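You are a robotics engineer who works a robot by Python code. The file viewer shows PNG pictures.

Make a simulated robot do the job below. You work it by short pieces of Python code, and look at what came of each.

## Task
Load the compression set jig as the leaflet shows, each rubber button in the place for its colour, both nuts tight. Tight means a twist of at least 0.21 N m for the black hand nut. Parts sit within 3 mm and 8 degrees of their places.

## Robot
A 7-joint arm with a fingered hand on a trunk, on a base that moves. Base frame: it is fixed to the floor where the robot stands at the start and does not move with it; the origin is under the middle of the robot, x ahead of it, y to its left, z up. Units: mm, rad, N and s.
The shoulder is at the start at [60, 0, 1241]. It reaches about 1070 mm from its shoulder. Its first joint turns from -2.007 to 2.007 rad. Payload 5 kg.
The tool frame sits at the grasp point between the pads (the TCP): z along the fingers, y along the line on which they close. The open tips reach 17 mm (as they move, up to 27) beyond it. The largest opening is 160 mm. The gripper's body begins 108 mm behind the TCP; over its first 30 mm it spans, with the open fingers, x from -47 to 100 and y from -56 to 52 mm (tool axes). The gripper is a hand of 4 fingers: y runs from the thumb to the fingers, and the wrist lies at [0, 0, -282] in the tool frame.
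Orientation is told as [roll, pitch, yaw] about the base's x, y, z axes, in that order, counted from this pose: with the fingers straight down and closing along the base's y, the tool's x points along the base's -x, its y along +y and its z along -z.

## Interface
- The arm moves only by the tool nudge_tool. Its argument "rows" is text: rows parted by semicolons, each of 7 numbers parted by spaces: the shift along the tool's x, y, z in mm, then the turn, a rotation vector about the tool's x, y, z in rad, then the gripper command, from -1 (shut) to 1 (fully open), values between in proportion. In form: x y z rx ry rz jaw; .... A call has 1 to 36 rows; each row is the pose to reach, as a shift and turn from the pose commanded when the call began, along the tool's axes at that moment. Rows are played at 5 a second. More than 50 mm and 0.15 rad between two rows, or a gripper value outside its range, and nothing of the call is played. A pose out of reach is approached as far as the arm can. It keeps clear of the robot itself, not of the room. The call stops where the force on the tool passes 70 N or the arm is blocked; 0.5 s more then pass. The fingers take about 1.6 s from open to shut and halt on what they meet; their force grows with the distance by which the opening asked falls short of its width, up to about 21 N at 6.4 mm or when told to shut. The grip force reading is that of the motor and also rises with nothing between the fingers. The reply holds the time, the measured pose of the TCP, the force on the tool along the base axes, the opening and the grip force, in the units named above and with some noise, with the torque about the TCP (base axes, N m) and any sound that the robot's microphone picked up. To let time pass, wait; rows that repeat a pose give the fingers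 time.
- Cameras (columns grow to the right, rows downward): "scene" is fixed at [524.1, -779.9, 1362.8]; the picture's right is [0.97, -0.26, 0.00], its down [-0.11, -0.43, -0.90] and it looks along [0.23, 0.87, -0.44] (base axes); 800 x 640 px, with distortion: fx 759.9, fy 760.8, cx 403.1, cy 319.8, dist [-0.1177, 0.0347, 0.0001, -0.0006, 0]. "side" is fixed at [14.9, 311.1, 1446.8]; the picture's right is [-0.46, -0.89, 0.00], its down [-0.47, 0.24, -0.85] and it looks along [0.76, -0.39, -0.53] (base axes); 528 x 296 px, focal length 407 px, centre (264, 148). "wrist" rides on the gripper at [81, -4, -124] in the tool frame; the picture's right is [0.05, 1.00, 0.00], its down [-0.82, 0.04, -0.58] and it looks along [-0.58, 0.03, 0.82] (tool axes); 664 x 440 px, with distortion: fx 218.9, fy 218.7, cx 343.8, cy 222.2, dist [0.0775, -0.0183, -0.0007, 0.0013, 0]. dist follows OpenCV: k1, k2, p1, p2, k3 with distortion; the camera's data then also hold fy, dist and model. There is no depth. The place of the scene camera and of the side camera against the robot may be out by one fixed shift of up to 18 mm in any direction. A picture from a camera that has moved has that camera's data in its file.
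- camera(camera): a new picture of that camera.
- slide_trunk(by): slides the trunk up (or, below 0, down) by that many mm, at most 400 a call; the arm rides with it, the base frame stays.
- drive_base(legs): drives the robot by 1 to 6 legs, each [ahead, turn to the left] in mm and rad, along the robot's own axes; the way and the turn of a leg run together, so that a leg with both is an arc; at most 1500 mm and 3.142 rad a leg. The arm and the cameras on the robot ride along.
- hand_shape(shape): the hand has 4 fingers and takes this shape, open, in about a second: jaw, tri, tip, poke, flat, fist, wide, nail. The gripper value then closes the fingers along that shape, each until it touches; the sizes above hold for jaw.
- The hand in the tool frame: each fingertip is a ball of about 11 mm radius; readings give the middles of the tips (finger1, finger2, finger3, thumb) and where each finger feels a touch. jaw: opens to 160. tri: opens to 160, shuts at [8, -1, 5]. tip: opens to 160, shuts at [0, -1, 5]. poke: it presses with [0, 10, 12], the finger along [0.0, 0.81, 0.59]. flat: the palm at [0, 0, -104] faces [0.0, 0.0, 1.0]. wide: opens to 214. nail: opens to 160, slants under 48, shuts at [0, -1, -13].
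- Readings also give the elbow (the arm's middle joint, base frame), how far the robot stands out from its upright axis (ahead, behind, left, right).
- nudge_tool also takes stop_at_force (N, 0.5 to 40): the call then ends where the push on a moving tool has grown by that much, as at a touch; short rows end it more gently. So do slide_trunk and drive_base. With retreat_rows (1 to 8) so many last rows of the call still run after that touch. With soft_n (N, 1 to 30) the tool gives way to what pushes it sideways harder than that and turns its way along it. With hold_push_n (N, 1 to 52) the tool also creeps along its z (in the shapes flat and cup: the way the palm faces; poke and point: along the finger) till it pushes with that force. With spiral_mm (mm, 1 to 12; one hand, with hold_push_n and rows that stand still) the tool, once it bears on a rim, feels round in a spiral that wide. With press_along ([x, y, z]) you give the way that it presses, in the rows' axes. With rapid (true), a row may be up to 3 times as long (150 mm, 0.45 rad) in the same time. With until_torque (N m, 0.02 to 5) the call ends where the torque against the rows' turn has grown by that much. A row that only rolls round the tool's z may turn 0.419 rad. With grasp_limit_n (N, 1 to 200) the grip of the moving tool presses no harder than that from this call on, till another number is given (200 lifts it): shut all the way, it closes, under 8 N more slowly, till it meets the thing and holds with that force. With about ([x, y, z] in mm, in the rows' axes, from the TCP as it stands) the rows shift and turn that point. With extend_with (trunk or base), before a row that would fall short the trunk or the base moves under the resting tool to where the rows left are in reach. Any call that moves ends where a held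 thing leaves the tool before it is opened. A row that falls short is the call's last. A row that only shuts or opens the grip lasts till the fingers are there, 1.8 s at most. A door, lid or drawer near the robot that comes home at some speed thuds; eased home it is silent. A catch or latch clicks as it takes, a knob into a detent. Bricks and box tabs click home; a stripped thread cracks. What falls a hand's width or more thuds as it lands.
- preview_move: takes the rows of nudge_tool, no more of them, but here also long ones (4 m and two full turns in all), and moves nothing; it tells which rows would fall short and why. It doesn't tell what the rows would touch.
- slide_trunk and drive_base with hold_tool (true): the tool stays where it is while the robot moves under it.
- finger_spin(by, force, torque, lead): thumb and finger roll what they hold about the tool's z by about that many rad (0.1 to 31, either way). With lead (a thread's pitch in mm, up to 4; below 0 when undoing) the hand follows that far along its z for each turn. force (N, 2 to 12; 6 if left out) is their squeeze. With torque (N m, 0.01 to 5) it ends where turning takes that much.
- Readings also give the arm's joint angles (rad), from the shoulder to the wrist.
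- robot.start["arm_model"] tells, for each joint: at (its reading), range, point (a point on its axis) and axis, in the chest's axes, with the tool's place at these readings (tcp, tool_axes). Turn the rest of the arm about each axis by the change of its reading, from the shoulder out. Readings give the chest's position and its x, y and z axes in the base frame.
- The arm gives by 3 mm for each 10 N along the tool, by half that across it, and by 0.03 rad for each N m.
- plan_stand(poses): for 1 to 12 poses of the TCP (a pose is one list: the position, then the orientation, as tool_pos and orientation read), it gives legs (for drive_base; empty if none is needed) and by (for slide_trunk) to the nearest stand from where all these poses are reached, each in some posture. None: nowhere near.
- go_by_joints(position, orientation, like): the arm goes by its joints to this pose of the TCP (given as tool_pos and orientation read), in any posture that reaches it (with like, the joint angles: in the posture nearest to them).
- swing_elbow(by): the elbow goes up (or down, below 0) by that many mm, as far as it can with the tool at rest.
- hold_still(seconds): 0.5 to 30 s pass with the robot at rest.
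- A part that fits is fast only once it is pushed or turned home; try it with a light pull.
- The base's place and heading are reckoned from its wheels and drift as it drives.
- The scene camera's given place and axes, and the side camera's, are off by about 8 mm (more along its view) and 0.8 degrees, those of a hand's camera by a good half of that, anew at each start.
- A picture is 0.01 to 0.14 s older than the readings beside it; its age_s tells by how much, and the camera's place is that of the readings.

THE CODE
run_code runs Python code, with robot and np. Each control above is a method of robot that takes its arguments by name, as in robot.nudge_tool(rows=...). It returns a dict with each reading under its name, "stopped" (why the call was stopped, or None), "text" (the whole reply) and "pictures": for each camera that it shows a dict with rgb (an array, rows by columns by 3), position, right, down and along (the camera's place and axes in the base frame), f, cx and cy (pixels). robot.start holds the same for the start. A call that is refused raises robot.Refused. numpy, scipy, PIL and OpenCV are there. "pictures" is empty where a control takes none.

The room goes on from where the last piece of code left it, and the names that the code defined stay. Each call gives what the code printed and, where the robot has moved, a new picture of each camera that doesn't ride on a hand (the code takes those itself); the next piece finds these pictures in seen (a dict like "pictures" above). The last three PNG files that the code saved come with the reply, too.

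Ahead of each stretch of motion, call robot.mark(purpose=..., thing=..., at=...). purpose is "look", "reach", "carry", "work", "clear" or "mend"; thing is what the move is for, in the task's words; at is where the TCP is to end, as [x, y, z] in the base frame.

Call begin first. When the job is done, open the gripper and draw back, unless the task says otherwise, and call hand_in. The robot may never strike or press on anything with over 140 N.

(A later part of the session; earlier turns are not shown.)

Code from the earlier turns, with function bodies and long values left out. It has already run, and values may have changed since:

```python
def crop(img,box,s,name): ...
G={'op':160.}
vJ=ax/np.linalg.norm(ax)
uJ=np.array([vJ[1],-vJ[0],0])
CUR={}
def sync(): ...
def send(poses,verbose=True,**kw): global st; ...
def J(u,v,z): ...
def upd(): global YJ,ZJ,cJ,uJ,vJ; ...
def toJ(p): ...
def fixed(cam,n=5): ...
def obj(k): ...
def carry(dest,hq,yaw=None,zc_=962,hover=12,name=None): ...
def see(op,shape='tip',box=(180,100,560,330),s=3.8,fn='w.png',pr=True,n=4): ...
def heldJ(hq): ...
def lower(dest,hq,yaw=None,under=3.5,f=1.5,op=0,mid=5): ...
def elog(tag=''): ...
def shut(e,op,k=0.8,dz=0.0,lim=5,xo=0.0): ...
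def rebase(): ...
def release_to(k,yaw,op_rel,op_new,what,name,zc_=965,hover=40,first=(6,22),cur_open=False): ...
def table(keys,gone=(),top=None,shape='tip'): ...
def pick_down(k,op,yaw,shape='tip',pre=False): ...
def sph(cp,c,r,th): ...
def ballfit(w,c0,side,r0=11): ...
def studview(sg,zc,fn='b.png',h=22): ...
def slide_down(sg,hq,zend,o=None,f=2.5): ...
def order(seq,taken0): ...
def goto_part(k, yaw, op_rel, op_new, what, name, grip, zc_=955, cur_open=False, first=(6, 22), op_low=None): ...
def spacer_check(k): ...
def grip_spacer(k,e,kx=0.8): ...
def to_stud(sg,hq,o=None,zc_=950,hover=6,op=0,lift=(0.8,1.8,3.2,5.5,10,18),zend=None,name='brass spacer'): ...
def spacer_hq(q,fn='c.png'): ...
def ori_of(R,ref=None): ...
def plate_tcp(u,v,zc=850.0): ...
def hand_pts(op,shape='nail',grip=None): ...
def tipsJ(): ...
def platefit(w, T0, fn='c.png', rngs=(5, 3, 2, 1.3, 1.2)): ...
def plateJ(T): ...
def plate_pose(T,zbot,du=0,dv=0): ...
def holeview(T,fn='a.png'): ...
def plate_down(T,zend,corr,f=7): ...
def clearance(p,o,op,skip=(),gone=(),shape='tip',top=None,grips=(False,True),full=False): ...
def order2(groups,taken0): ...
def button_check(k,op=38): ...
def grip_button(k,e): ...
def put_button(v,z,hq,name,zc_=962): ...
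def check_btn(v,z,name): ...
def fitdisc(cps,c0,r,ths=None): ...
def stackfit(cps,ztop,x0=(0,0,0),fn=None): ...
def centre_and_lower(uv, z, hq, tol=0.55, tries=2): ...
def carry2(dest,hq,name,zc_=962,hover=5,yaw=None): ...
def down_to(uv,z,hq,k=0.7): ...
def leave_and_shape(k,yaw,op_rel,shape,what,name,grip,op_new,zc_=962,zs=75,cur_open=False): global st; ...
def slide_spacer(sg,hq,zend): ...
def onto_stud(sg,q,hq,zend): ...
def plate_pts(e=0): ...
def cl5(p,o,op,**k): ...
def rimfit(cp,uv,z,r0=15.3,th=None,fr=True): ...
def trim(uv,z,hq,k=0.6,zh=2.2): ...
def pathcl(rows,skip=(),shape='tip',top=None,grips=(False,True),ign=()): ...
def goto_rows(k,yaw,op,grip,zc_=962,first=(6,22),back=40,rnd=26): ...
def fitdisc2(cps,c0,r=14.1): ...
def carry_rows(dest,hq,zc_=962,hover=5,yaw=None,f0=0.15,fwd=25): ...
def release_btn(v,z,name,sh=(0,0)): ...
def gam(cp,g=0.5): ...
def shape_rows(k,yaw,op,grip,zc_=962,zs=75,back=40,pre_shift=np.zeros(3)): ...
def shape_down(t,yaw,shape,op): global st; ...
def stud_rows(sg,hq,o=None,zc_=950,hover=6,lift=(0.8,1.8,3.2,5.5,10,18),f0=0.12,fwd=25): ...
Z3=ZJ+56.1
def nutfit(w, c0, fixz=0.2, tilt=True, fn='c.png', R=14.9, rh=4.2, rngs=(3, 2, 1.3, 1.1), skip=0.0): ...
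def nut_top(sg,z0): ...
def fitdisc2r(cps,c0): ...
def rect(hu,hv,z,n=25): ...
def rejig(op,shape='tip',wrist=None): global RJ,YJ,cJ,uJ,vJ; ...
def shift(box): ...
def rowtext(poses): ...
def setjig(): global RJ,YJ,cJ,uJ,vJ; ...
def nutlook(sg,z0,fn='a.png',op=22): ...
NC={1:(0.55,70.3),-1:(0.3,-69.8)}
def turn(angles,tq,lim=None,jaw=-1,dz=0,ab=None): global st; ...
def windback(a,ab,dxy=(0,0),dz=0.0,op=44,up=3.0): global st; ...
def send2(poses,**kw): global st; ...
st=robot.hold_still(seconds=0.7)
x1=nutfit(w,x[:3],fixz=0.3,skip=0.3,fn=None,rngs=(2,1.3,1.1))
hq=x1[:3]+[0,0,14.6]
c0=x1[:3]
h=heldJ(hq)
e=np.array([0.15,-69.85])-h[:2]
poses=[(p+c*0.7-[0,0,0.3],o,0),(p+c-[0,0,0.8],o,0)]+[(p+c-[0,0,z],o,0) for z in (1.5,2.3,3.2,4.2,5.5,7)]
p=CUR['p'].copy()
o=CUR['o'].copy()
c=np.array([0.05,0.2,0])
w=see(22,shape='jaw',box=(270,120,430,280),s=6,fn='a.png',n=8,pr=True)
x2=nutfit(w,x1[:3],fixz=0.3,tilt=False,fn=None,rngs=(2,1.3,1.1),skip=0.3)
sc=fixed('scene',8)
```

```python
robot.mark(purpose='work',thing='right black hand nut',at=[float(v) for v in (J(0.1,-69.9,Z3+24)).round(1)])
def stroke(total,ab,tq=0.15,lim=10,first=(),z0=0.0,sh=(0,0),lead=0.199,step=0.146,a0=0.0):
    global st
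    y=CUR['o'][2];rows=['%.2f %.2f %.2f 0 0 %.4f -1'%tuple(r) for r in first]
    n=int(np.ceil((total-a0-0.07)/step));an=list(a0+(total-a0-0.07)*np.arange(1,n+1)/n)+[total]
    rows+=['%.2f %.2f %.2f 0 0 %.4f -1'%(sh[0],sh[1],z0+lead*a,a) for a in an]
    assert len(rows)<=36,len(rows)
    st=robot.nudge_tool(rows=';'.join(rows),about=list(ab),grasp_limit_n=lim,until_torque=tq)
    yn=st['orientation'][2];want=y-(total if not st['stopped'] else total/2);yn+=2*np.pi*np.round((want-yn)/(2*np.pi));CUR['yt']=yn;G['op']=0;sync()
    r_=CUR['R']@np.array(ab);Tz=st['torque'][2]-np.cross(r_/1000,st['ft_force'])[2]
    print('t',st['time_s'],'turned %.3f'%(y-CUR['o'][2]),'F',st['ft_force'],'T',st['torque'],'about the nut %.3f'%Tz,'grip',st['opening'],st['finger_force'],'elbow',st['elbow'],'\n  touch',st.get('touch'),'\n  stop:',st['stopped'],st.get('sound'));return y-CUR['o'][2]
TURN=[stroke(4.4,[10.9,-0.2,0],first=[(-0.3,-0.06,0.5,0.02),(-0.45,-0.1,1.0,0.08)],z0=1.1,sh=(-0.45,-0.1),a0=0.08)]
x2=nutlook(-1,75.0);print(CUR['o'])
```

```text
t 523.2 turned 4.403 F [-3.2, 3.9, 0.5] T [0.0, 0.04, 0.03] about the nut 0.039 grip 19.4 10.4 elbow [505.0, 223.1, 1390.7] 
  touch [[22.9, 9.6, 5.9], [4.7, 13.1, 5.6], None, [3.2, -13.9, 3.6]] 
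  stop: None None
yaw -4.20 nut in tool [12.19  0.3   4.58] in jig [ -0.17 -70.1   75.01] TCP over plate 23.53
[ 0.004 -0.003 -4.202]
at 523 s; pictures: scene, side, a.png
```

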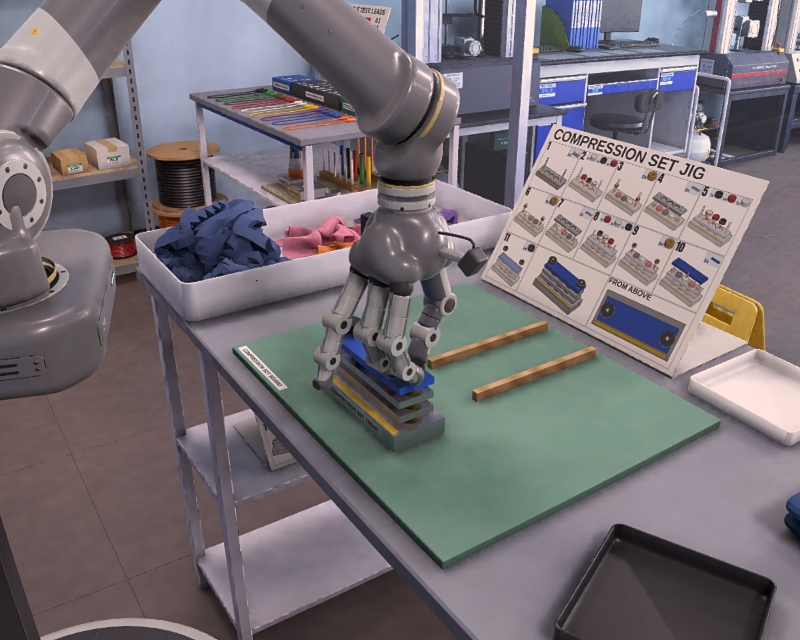

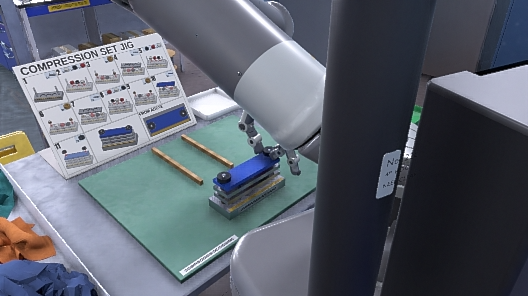

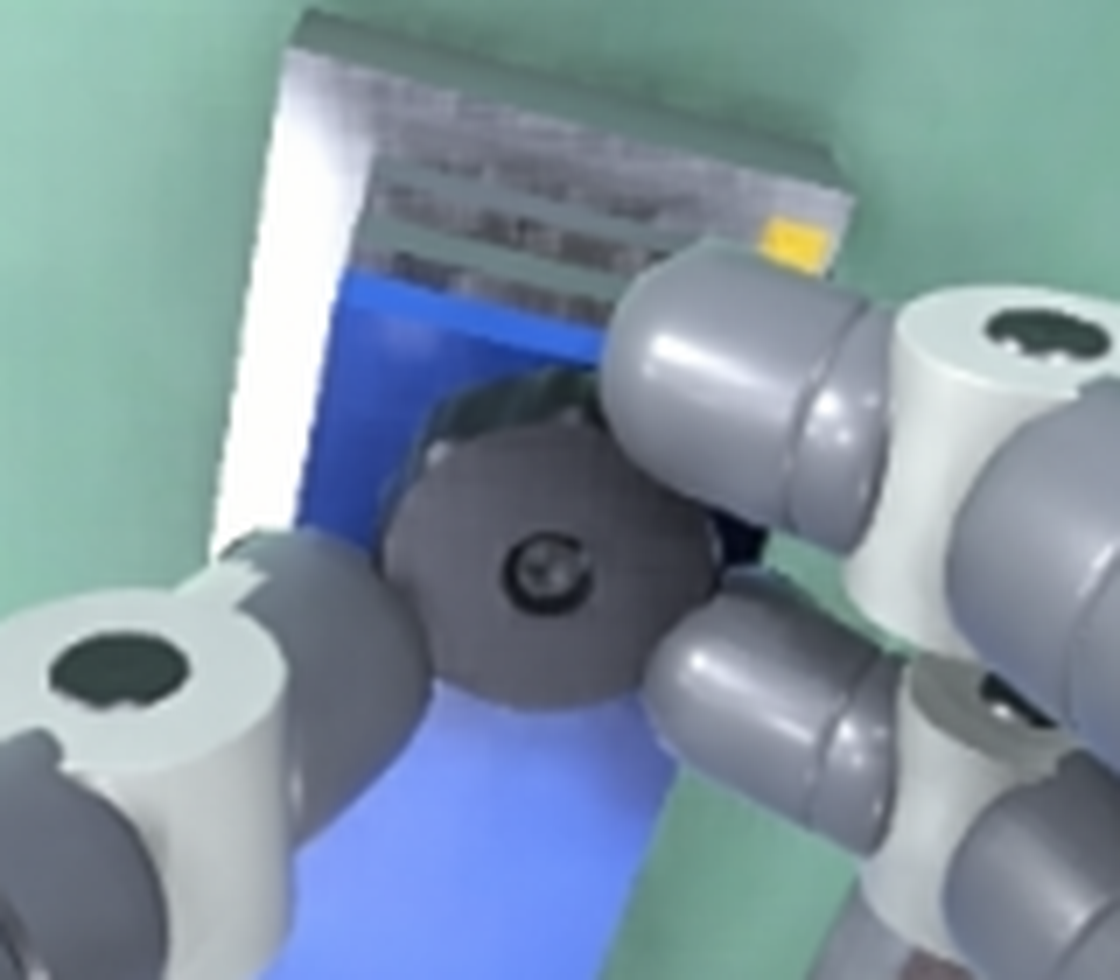

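```python
windback(4.4,[10.9,-0.2,0],dz=0.0)
x2=nutlook(-1,75.0,op=44);print(CUR['o'])
```

```text
t 531.8 None [-0.6, 0.0, -0.1] None [466.0, 13.6, 1496.2]
yaw 0.20 nut in tool [11.65  0.75  4.83] in jig [  0.49 -69.97  75.01] TCP over plate 23.72
[-0.005  0.003  0.197]
at 532 s; pictures: scene, side, a.png
```

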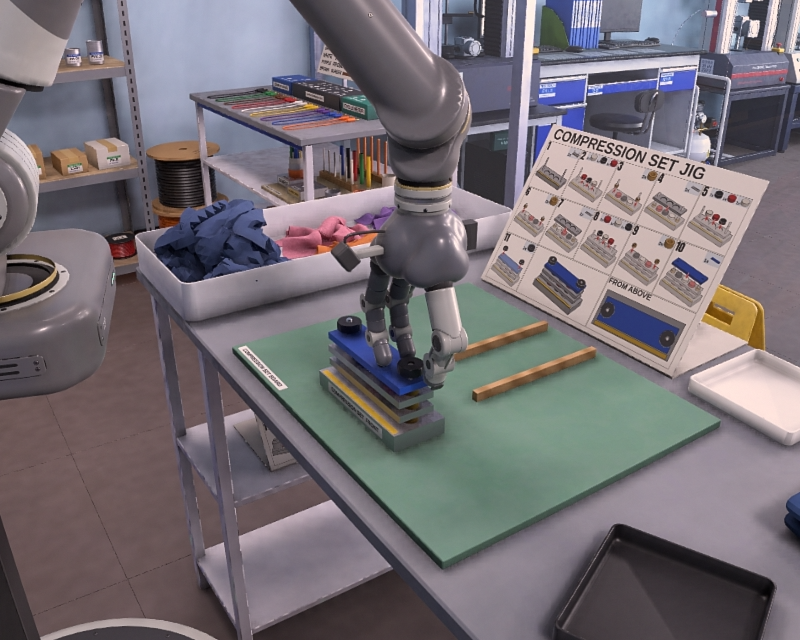

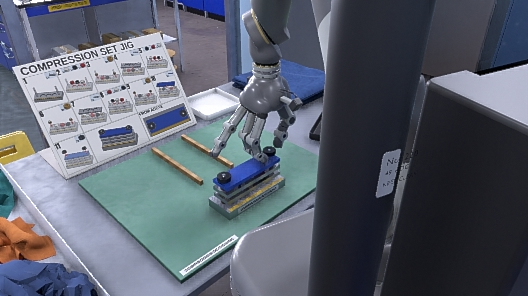

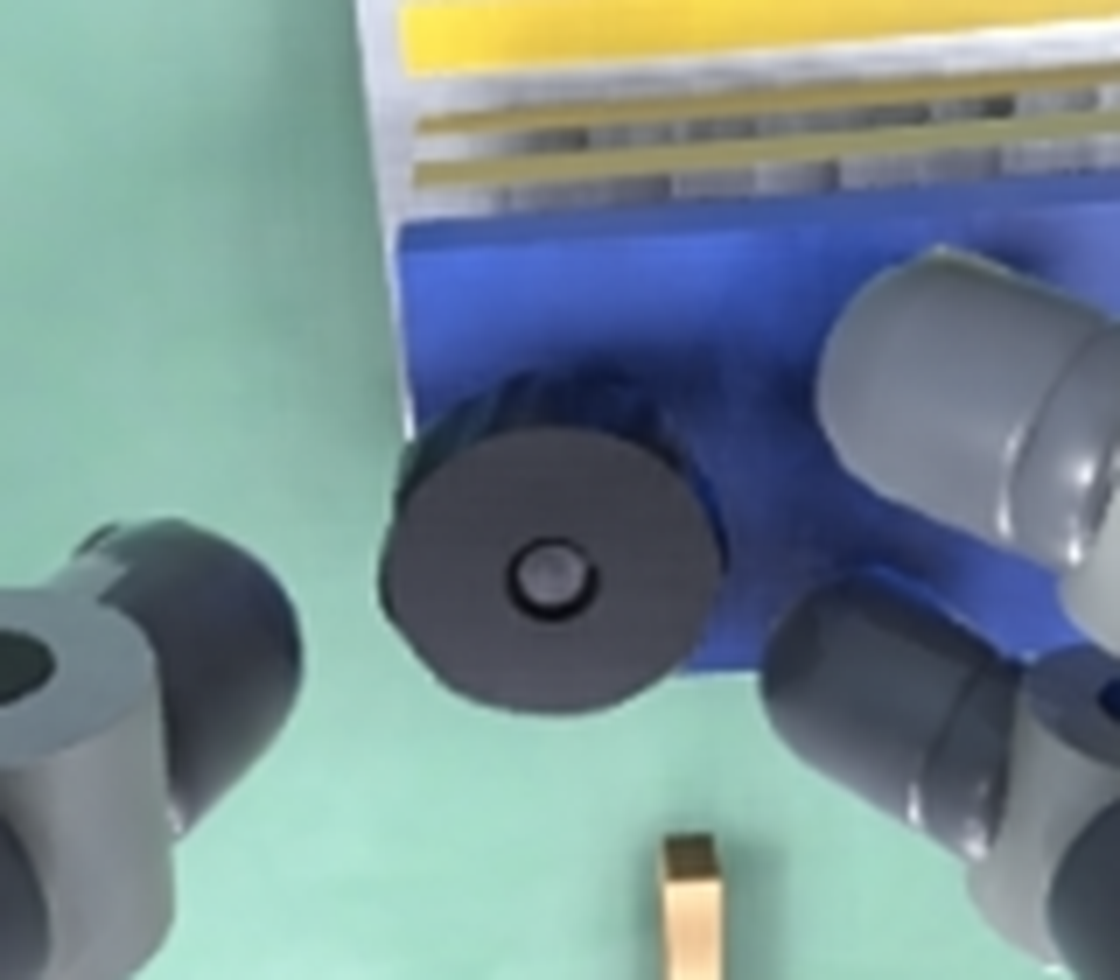

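```python
def nuth(z0,sg=-1):
    sc=fixed('scene',8);sd=fixed('side',8)
    r=fitdisc2([gam(sc),gam(sd)],J(NC[sg][0],NC[sg][1],ZJ+z0),15.05);return r
try:
    r=nuth(75);print(r)
except Exception as ex: print(ex)
```

```text
(array([722.525, -65.399, 930.048,   0.011,  -0.038,  -0.236,  -0.118]), array([[737.567, -65.405, 930.54 ],
       [737.437, -63.441, 930.58 ],
       [737.053, -61.51 , 930.61 ],
       [736.42 , -59.647, 930.631],
       [735.549, -57.881, 930.642],
       [734.455, -56.244, 930.643],
       [733.157, -54.764, 930.634],
       [731.678, -53.466, 930.614],
       [730.041, -52.372, 930.585],
       [728.276, -51.501, 930.547],
       [726.413, -50.867, 930.5  ],
       [724.483, -50.483, 930.445],
       [722.52 , -50.353, 930.384],
       [720.557, -50.481, 930.317],
       [718.627, -50.864, 930.245],
       [716.764, -51.496, 930.17 ],
       [715.   , -52.366, 930.093],
       [713.364, -53.458, 930.015],
       [711.885, -54.755, 929.937],
       [710.588, -56.234, 929.862],
       [709.496, -57.87 , 929.789],
       [708.626, -59.635, 929.721],
       [707.994, -61.498, 929.659],
       [707.611, -63.429, 929.603],
       [707.483, -65.392, 929.555],
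       [707.612, -67.356, 929.516],
       [707.996, -69.287, 929.485],
       [708.629, -71.151, 929.464],
       [709.5  , -72.916, 929.453],
       [710.594, -74.553, 929.452],
       [711.891, -76.033, 929.462],
       [713.371, -77.332, 929.481],
       [715.007, -78.426, 929.51 ],
       [716.772, -79.297, 929.548],
       [718.635, -79.931, 929.595],
       [720.565, -80.316, 929.65 ],
       [722.528, -80.446, 929.711],
       [724.491, -80.318, 929.778],
       [726.421, -79.935, 929.85 ],
       [728.284, -79.303, 929.925],
       [730.048, -78.434, 930.003],
       [731.684, -77.341, 930.081],
       [733.163, -76.044, 930.158],
       [734.46 , -74.565, 930.234],
       [735.553, -72.929, 930.306],
       [736.423, -71.165, 930.374],
       [737.055, -69.301, 930.436],
       [737.438, -67.371, 930.492]]))
at 532 s; pictures: none, as the robot has not moved
```

```python
FIRST=[(0,0,0,0),(0,0,0,0.01),(0,0,0,0.05)]
ABR=[11.3,0.3,0]
TURN.append(stroke(4.4,ABR,first=FIRST,a0=0.05,lim=10))
x2=nutlook(-1,74.1);print(CUR['o'])
```

```text
t 539.9 turned 4.399 F [-0.2, 3.0, 0.7] T [-0.04, 0.0, 0.05] about the nut 0.036 grip 21.2 10.4 elbow [502.6, 226.7, 1388.9] 
  touch [[24.3, 9.0, 6.5], [5.9, 15.5, 4.1], None, [6.6, -14.2, 3.1]] 
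  stop: None None
yaw -4.20 nut in tool [12.8  -0.02  4.46] in jig [  0.35 -69.63  74.08] TCP over plate 22.45
[ 0.007 -0.001 -4.201]
at 540 s; pictures: scene, side, a.png
```

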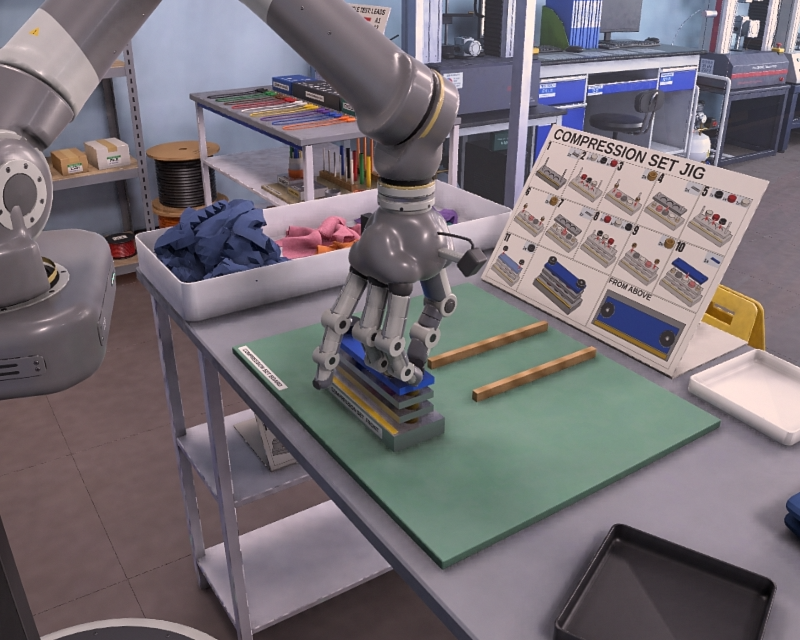

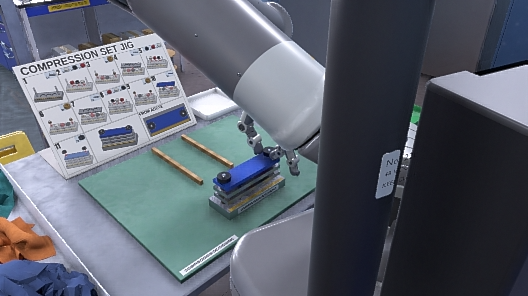

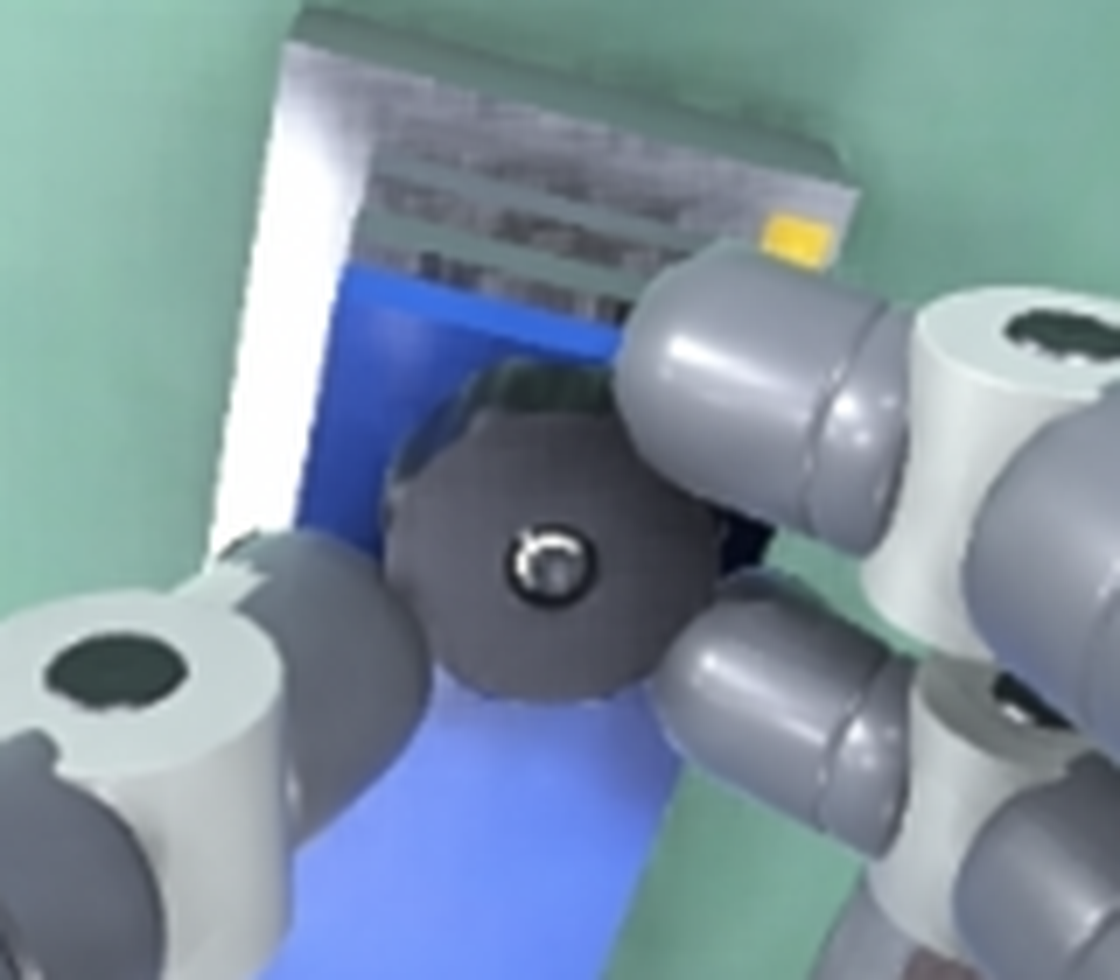

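```python
def ready(z0):
    x2=nutlook(-1,z0,op=44);q=nuth(z0)[0];print('   nut top',toJ(q[:3]).round(2),q[3:5].round(3))
    assert st['stopped'] is None and abs(x2[0]-11.8)<1.6 and abs(x2[1]-0.4)<1.3 and CUR['p'][2]-Z3>20.6,'check'
    return x2,toJ(q[:3])[2]
windback(4.4,ABR,dz=0.0);x2,zt=ready(74.1)
TURN.append(stroke(4.4,ABR,first=FIRST,a0=0.05,lim=10));assert st['stopped'] is None and np.linalg.norm(st['ft_force'])<8
x2=nutlook(-1,zt-0.87,fn='b.png')
windback(4.4,ABR,dz=-0.4);x2,zt=ready(zt-0.87)
```

```text
t 548.0 None [-0.6, -0.5, 0.4] None [468.2, 11.3, 1499.7]
yaw 0.20 nut in tool [12.2   0.59  4.61] in jig [  0.51 -70.08  74.12] TCP over plate 22.65
   nut top [ -0.33 -69.8   74.12] [ 0.018 -0.015]
t 556.3 turned 4.400 F [1.3, -1.2, 0.5] T [-0.05, -0.01, 0.05] about the nut 0.043 grip 16.3 7.6 elbow [499.1, 222.6, 1388.1] 
  touch [[23.0, 12.8, 7.4], [2.8, 14.6, 6.5], None, [4.3, -12.2, 4.1]] 
  stop: None None
yaw -4.20 nut in tool [12.56  0.94  3.67] in jig [ -0.1  -69.97  73.25] TCP over plate 20.81
t 564.3 None [-1.1, 0.4, -0.1] None [471.2, 12.9, 1496.0]
yaw 0.20 nut in tool [12.42  0.27  4.63] in jig [  0.48 -69.97  73.26] TCP over plate 21.76
   nut top [ -0.57 -69.78  73.28] [-0.003 -0.012]
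at 564 s; pictures: scene, side, b.png, a.png
```

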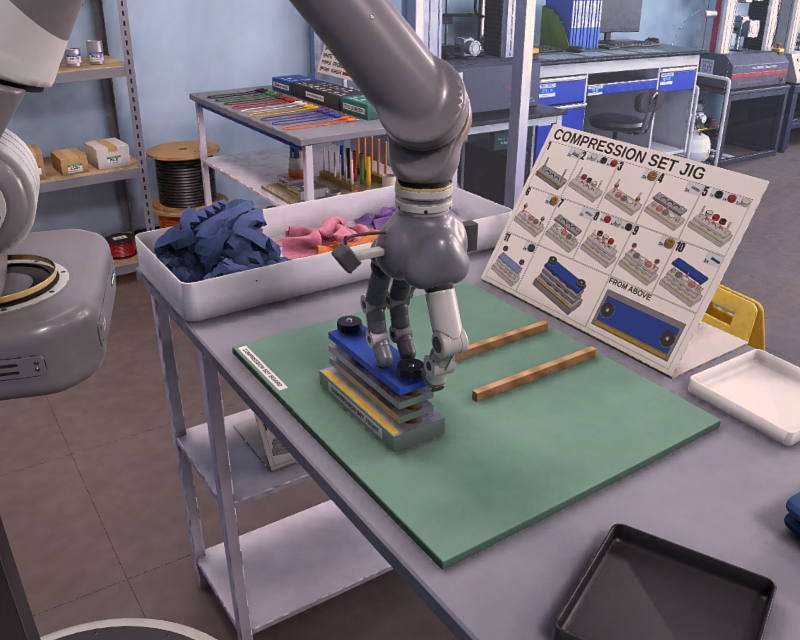

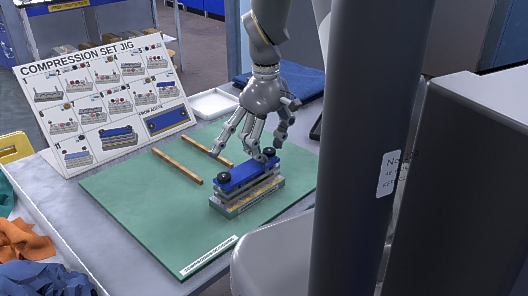

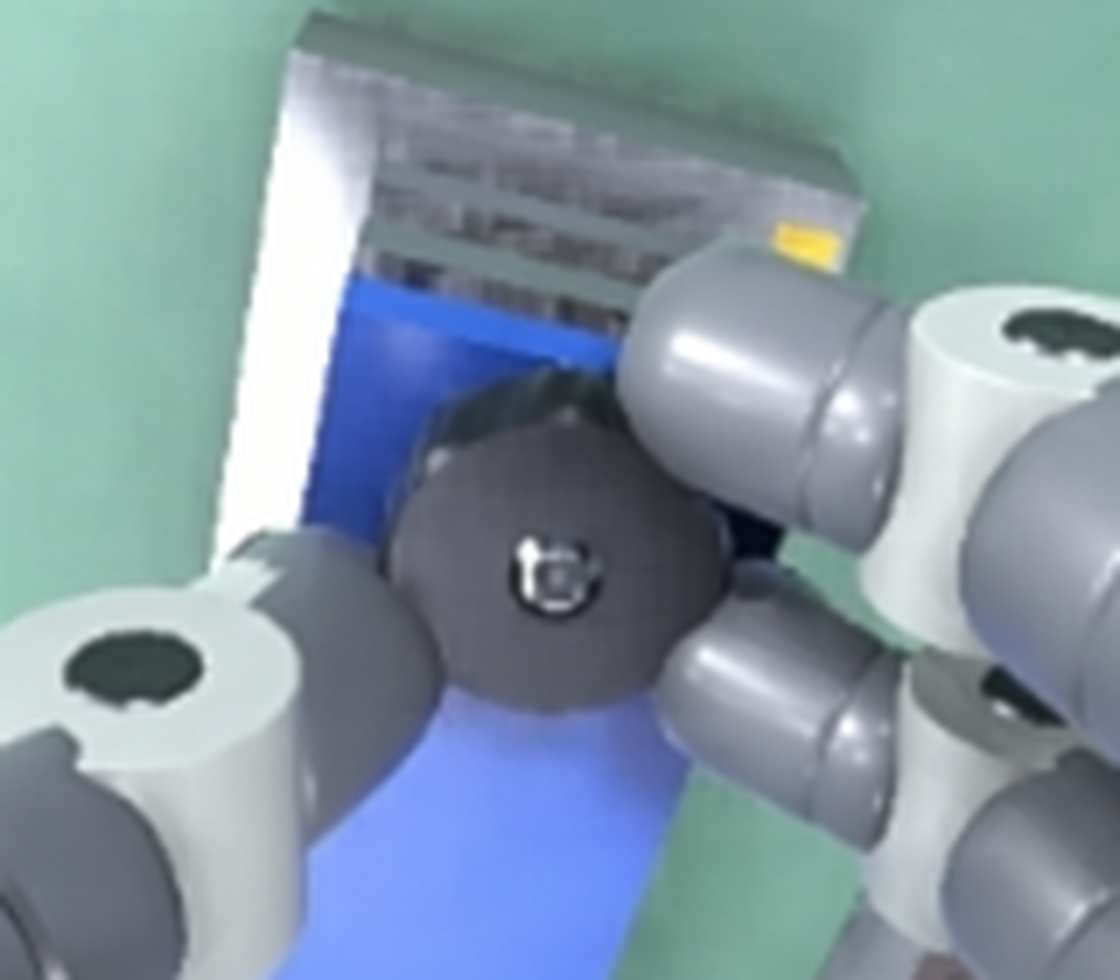

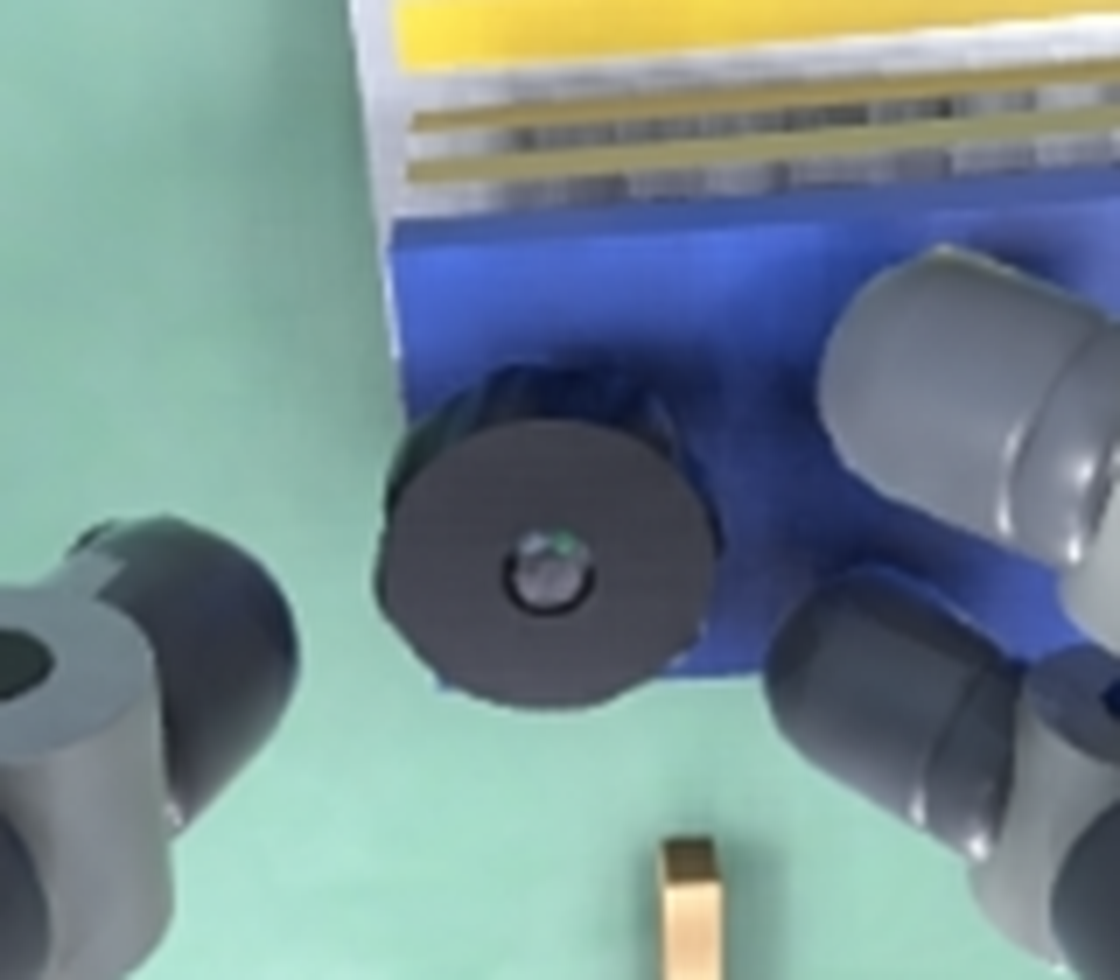

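```python
pv=robot.preview_move(rows=';'.join('0 0 0 0 0 %.3f -1'%a for a in np.linspace(0.4,5.3,14)));print(pv['text'][:600])
TURN.append(stroke(4.65,ABR,first=FIRST,a0=0.05,lim=11,lead=0.17));assert st['stopped'] is None and np.linalg.norm(st['ft_force'])<8
x2=nutlook(-1,zt-0.9,fn='b.png')
windback(4.65,ABR,dz=-0.75);x2,zt=ready(zt-0.9)
```

```text
every row is in reach
fingertips at the last pose, as now bent (base frame): [[694.0, -79.0, 928.0], [706.0, -52.0, 927.0], [632.0, 11.0, 948.0], [768.0, -77.0, 930.0]]
t 573.4 turned 4.646 F [2.2, -1.0, 2.7] T [-0.03, -0.03, 0.07] about the nut 0.048 grip 20.0 10.3 elbow [508.3, 241.5, 1373.8] 
  touch [[23.2, 8.9, 6.3], [4.0, 13.6, 6.1], None, [2.4, -12.6, 3.0]] 
  stop: None None
yaw -4.45 nut in tool [11.3   0.47  4.59] in jig [ -0.07 -69.1   72.37] TCP over plate 20.86
t 581.7 None [0.7, -0.1, -0.4] None [471.2, 14.3, 1496.8]
yaw 0.20 nut in tool [12.04 -0.52  5.81] in jig [  0.53 -70.07  72.4 ] TCP over plate 22.1
   nut top [ -0.34 -69.57  72.33] [ 0.011 -0.022]
at 582 s; pictures: scene, side, b.png, a.png
```

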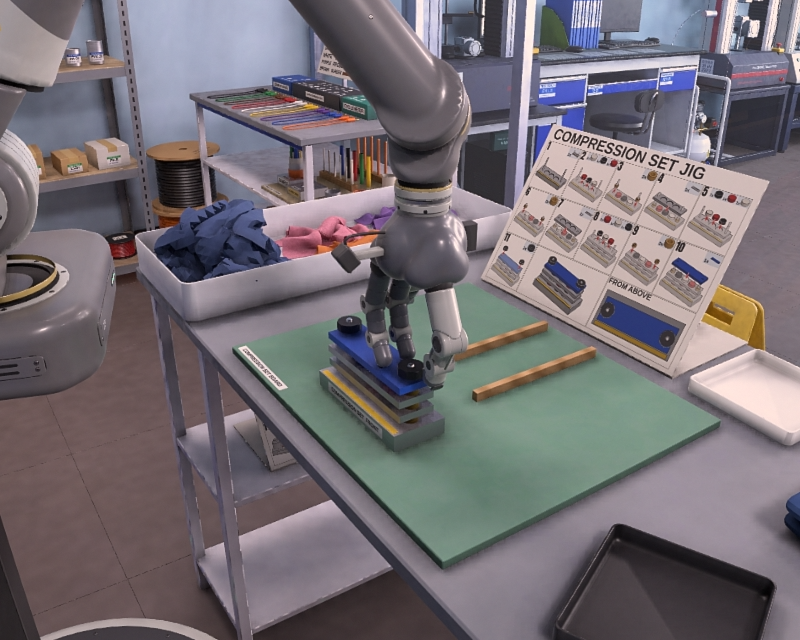

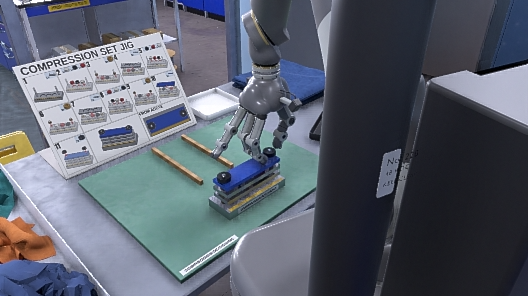

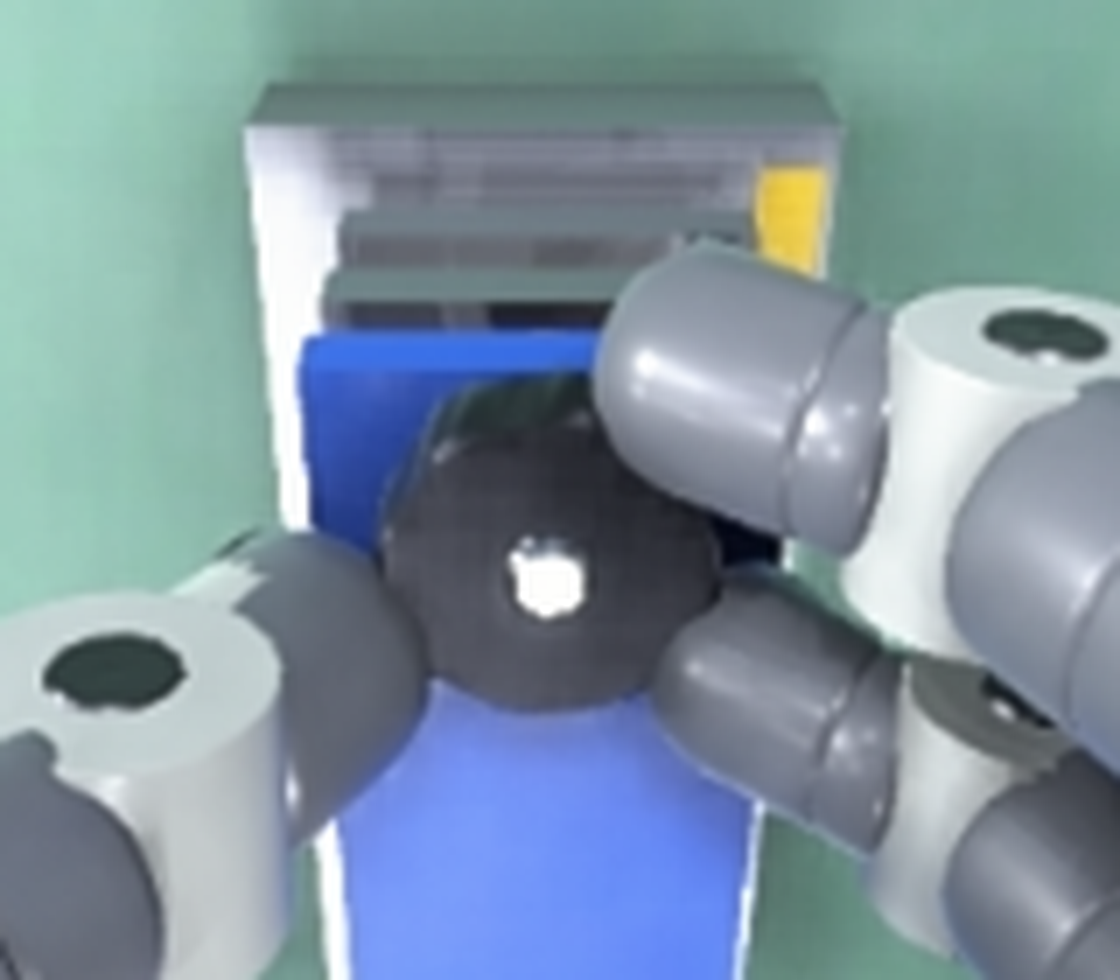

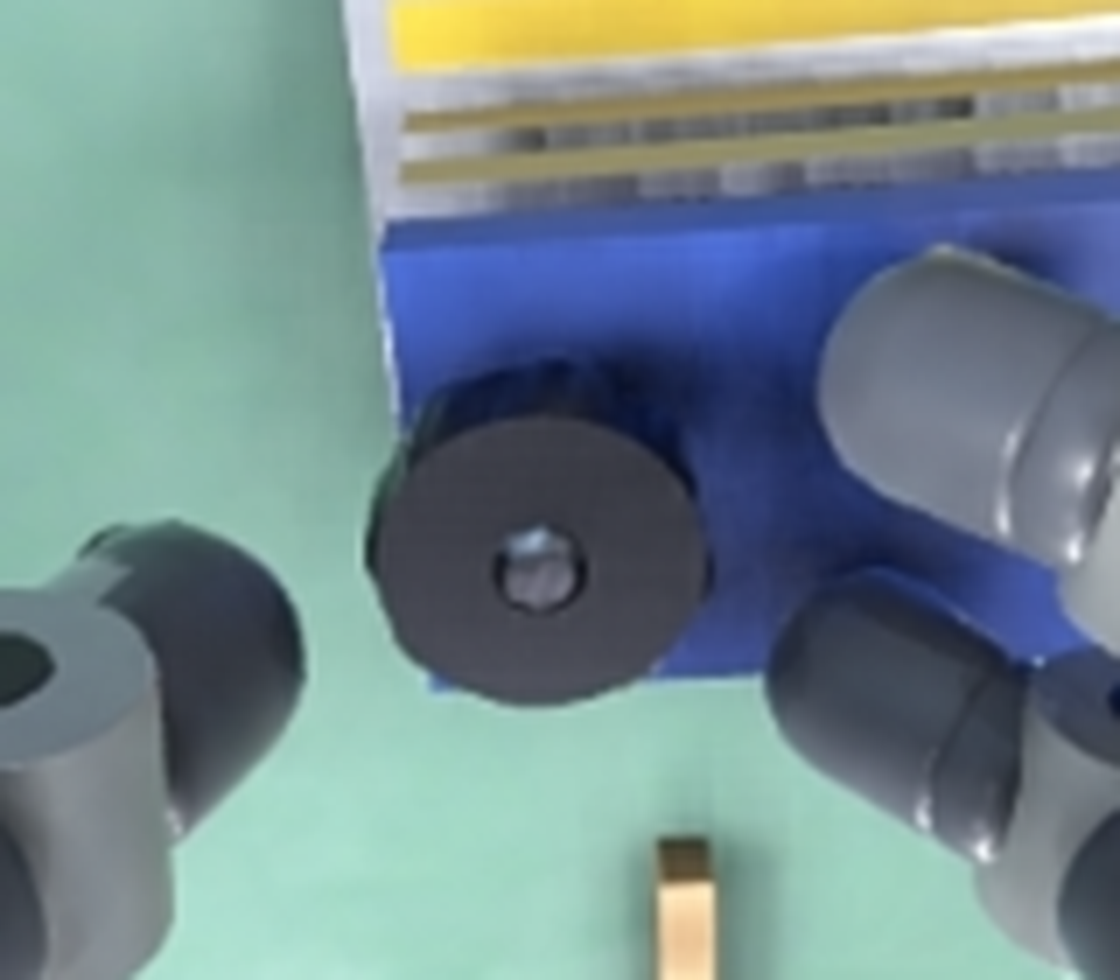

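```python
F2=[(0,-0.6,0.3,0),(0,-0.6,0.3,0.01),(0,-0.6,0.3,0.05)]
TURN.append(stroke(4.65,[11.3,-0.3,0],first=F2,a0=0.05,lim=12,lead=0.12,z0=0.3,sh=(0,0)) if False else None);TURN.pop()
# the shift is of the 'about' point, so it is kept through the whole stroke
TURN.append(stroke(4.65,ABR,first=F2,a0=0.05,lim=12,lead=0.12,z0=0.3,sh=(0,-0.6)));assert st['stopped'] is None and np.linalg.norm(st['ft_force'])<8
x2=nutlook(-1,zt-0.92,fn='b.png')
windback(4.65,ABR,dz=-0.3);x2,zt=ready(zt-0.92)
```

```text
t 590.1 turned 4.651 F [-2.0, 0.6, 0.4] T [0.01, -0.01, 0.01] about the nut 0.030 grip 15.0 8.5 elbow [506.6, 239.7, 1370.7] 
  touch [[23.5, 5.6, 5.5], [2.4, 13.0, 4.6], None, [3.6, -13.2, 3.2]] 
  stop: None None
yaw -4.45 nut in tool [11.58 -0.14  4.66] in jig [ -0.2  -70.05  71.43] TCP over plate 19.97
t 598.5 None [0.3, 0.0, 0.0] None [472.2, 10.7, 1495.5]
yaw 0.20 nut in tool [12.74  0.39  5.56] in jig [  0.65 -70.11  71.42] TCP over plate 20.89
   nut top [ -0.6  -69.94  71.5 ] [ 0.002 -0.007]
at 599 s; pictures: scene, side, b.png, a.png
```

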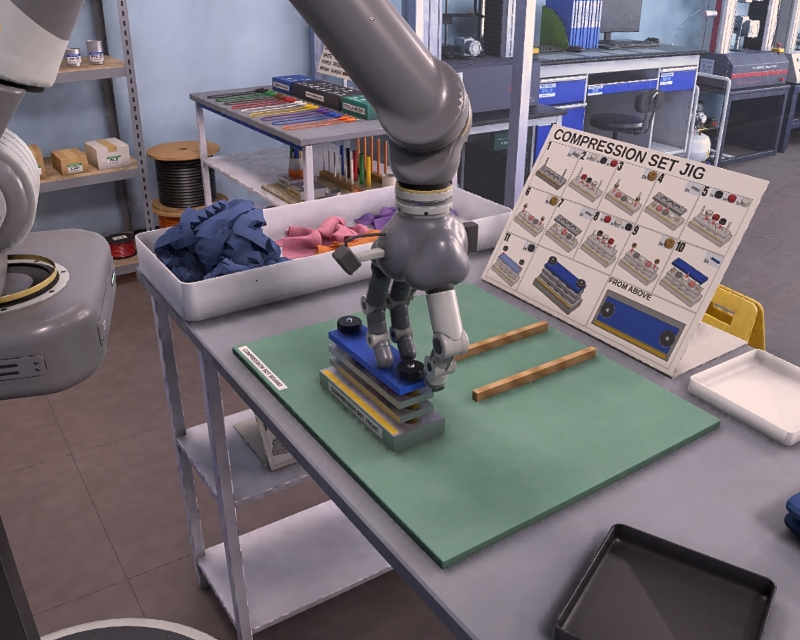

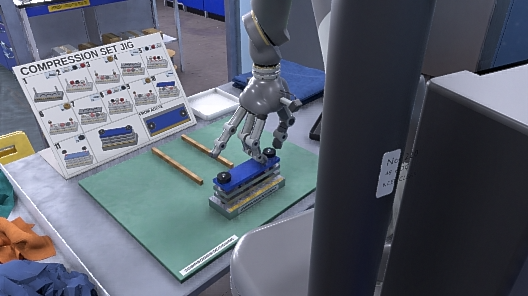

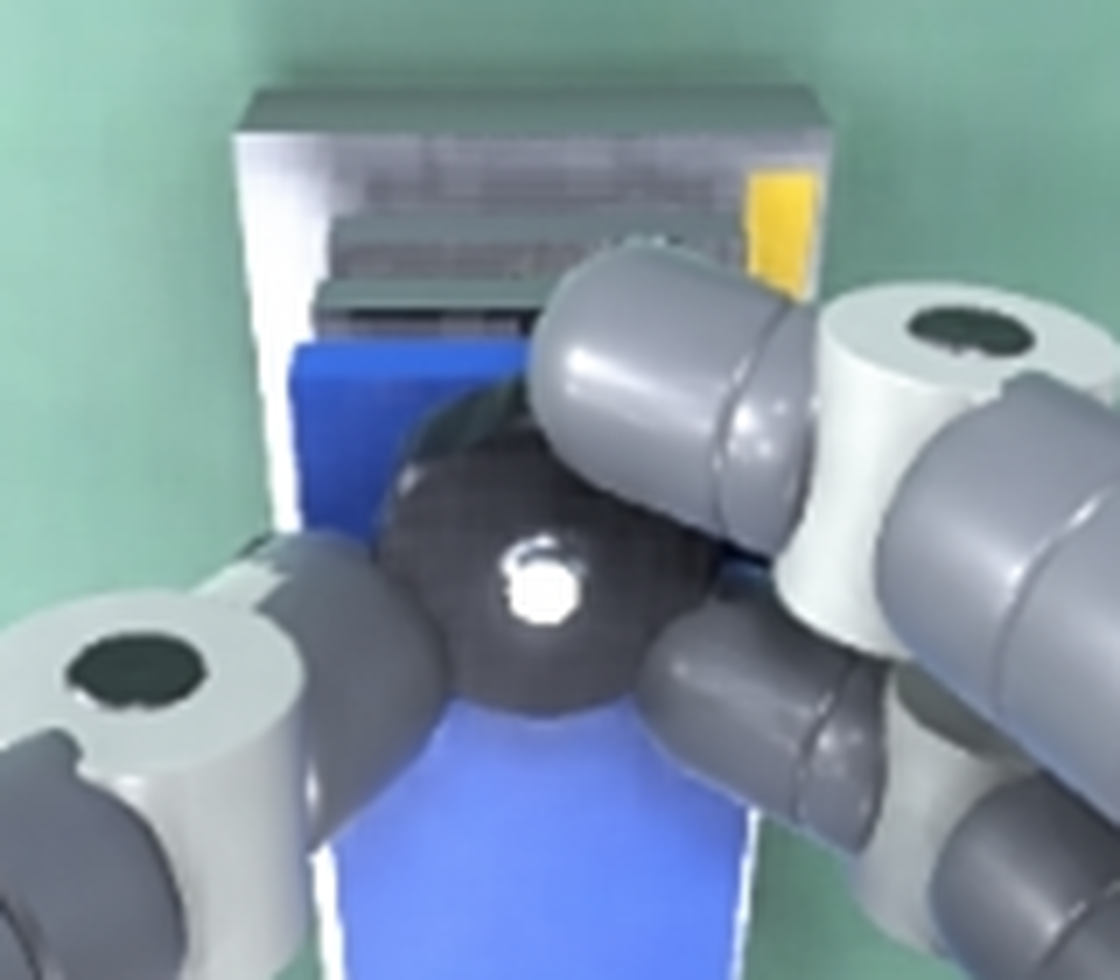

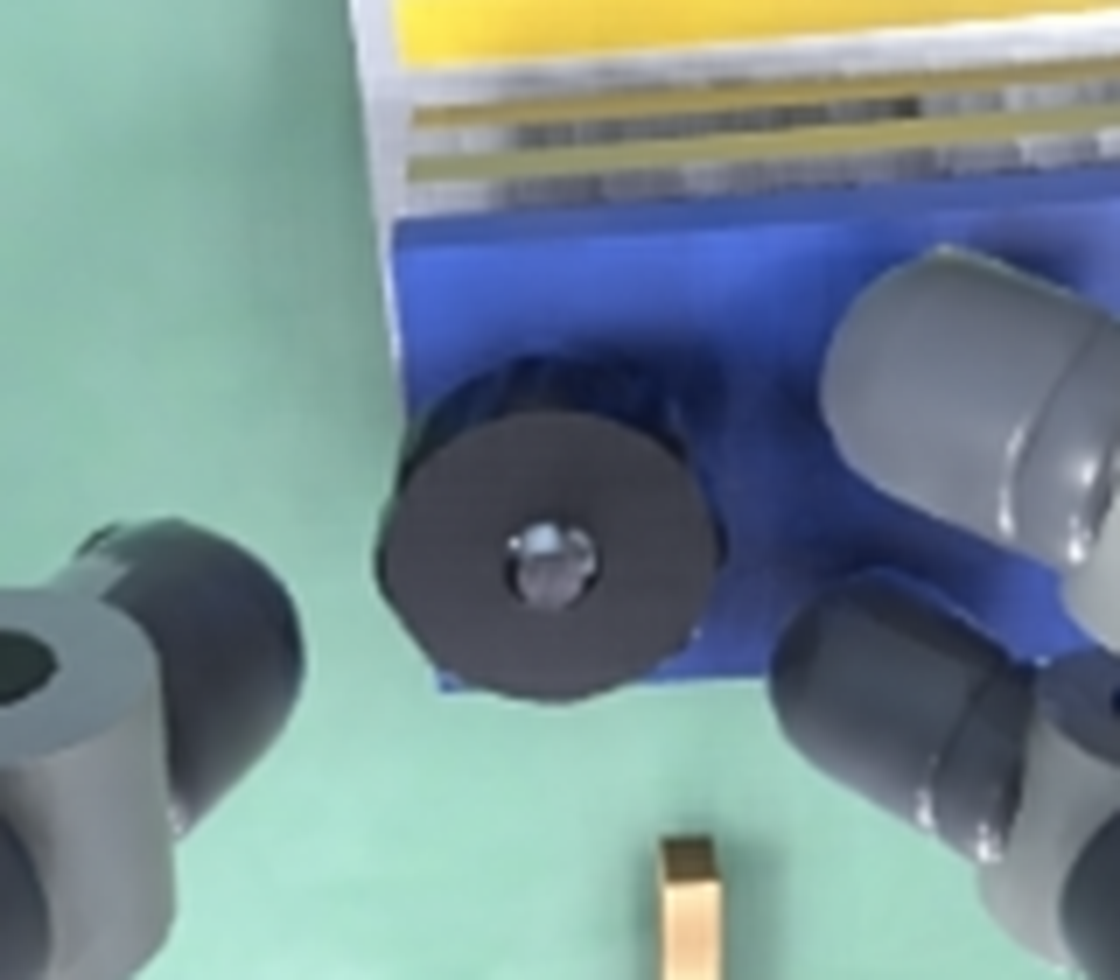

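```python
F3=[(0.2,0,0,0),(0.2,0,0,0.01),(0.2,0,0,0.05)]
TURN.append(stroke(3.7,ABR,first=F3,a0=0.05,lim=14,lead=0.03,z0=0.0,sh=(0.2,0)))
x2=nutlook(-1,70.75,fn='b.png');print(sum(TURN),st["joints allow a turn about the tool's z of"],st['joint angles'])
```

```text
t 606.1 turned 3.699 F [0.0, 0.6, 1.4] T [-0.03, 0.05, 0.07] about the nut 0.064 grip 19.4 14.3 elbow [493.3, 172.5, 1437.0] 
  touch [[25.1, 9.3, 6.2], [2.8, 14.1, 5.9], None, [6.3, -14.8, 4.9]] 
  stop: None None
yaw -3.50 nut in tool [12.92  0.29  5.29] in jig [ -0.28 -69.8   70.75] TCP over plate 19.98
26.198394472699633 [3.491, -5.236] [-0.867, 0.714, -1.232, 2.18, 0.602, 1.07, 0.728]
at 606 s; pictures: scene, side, b.png
```

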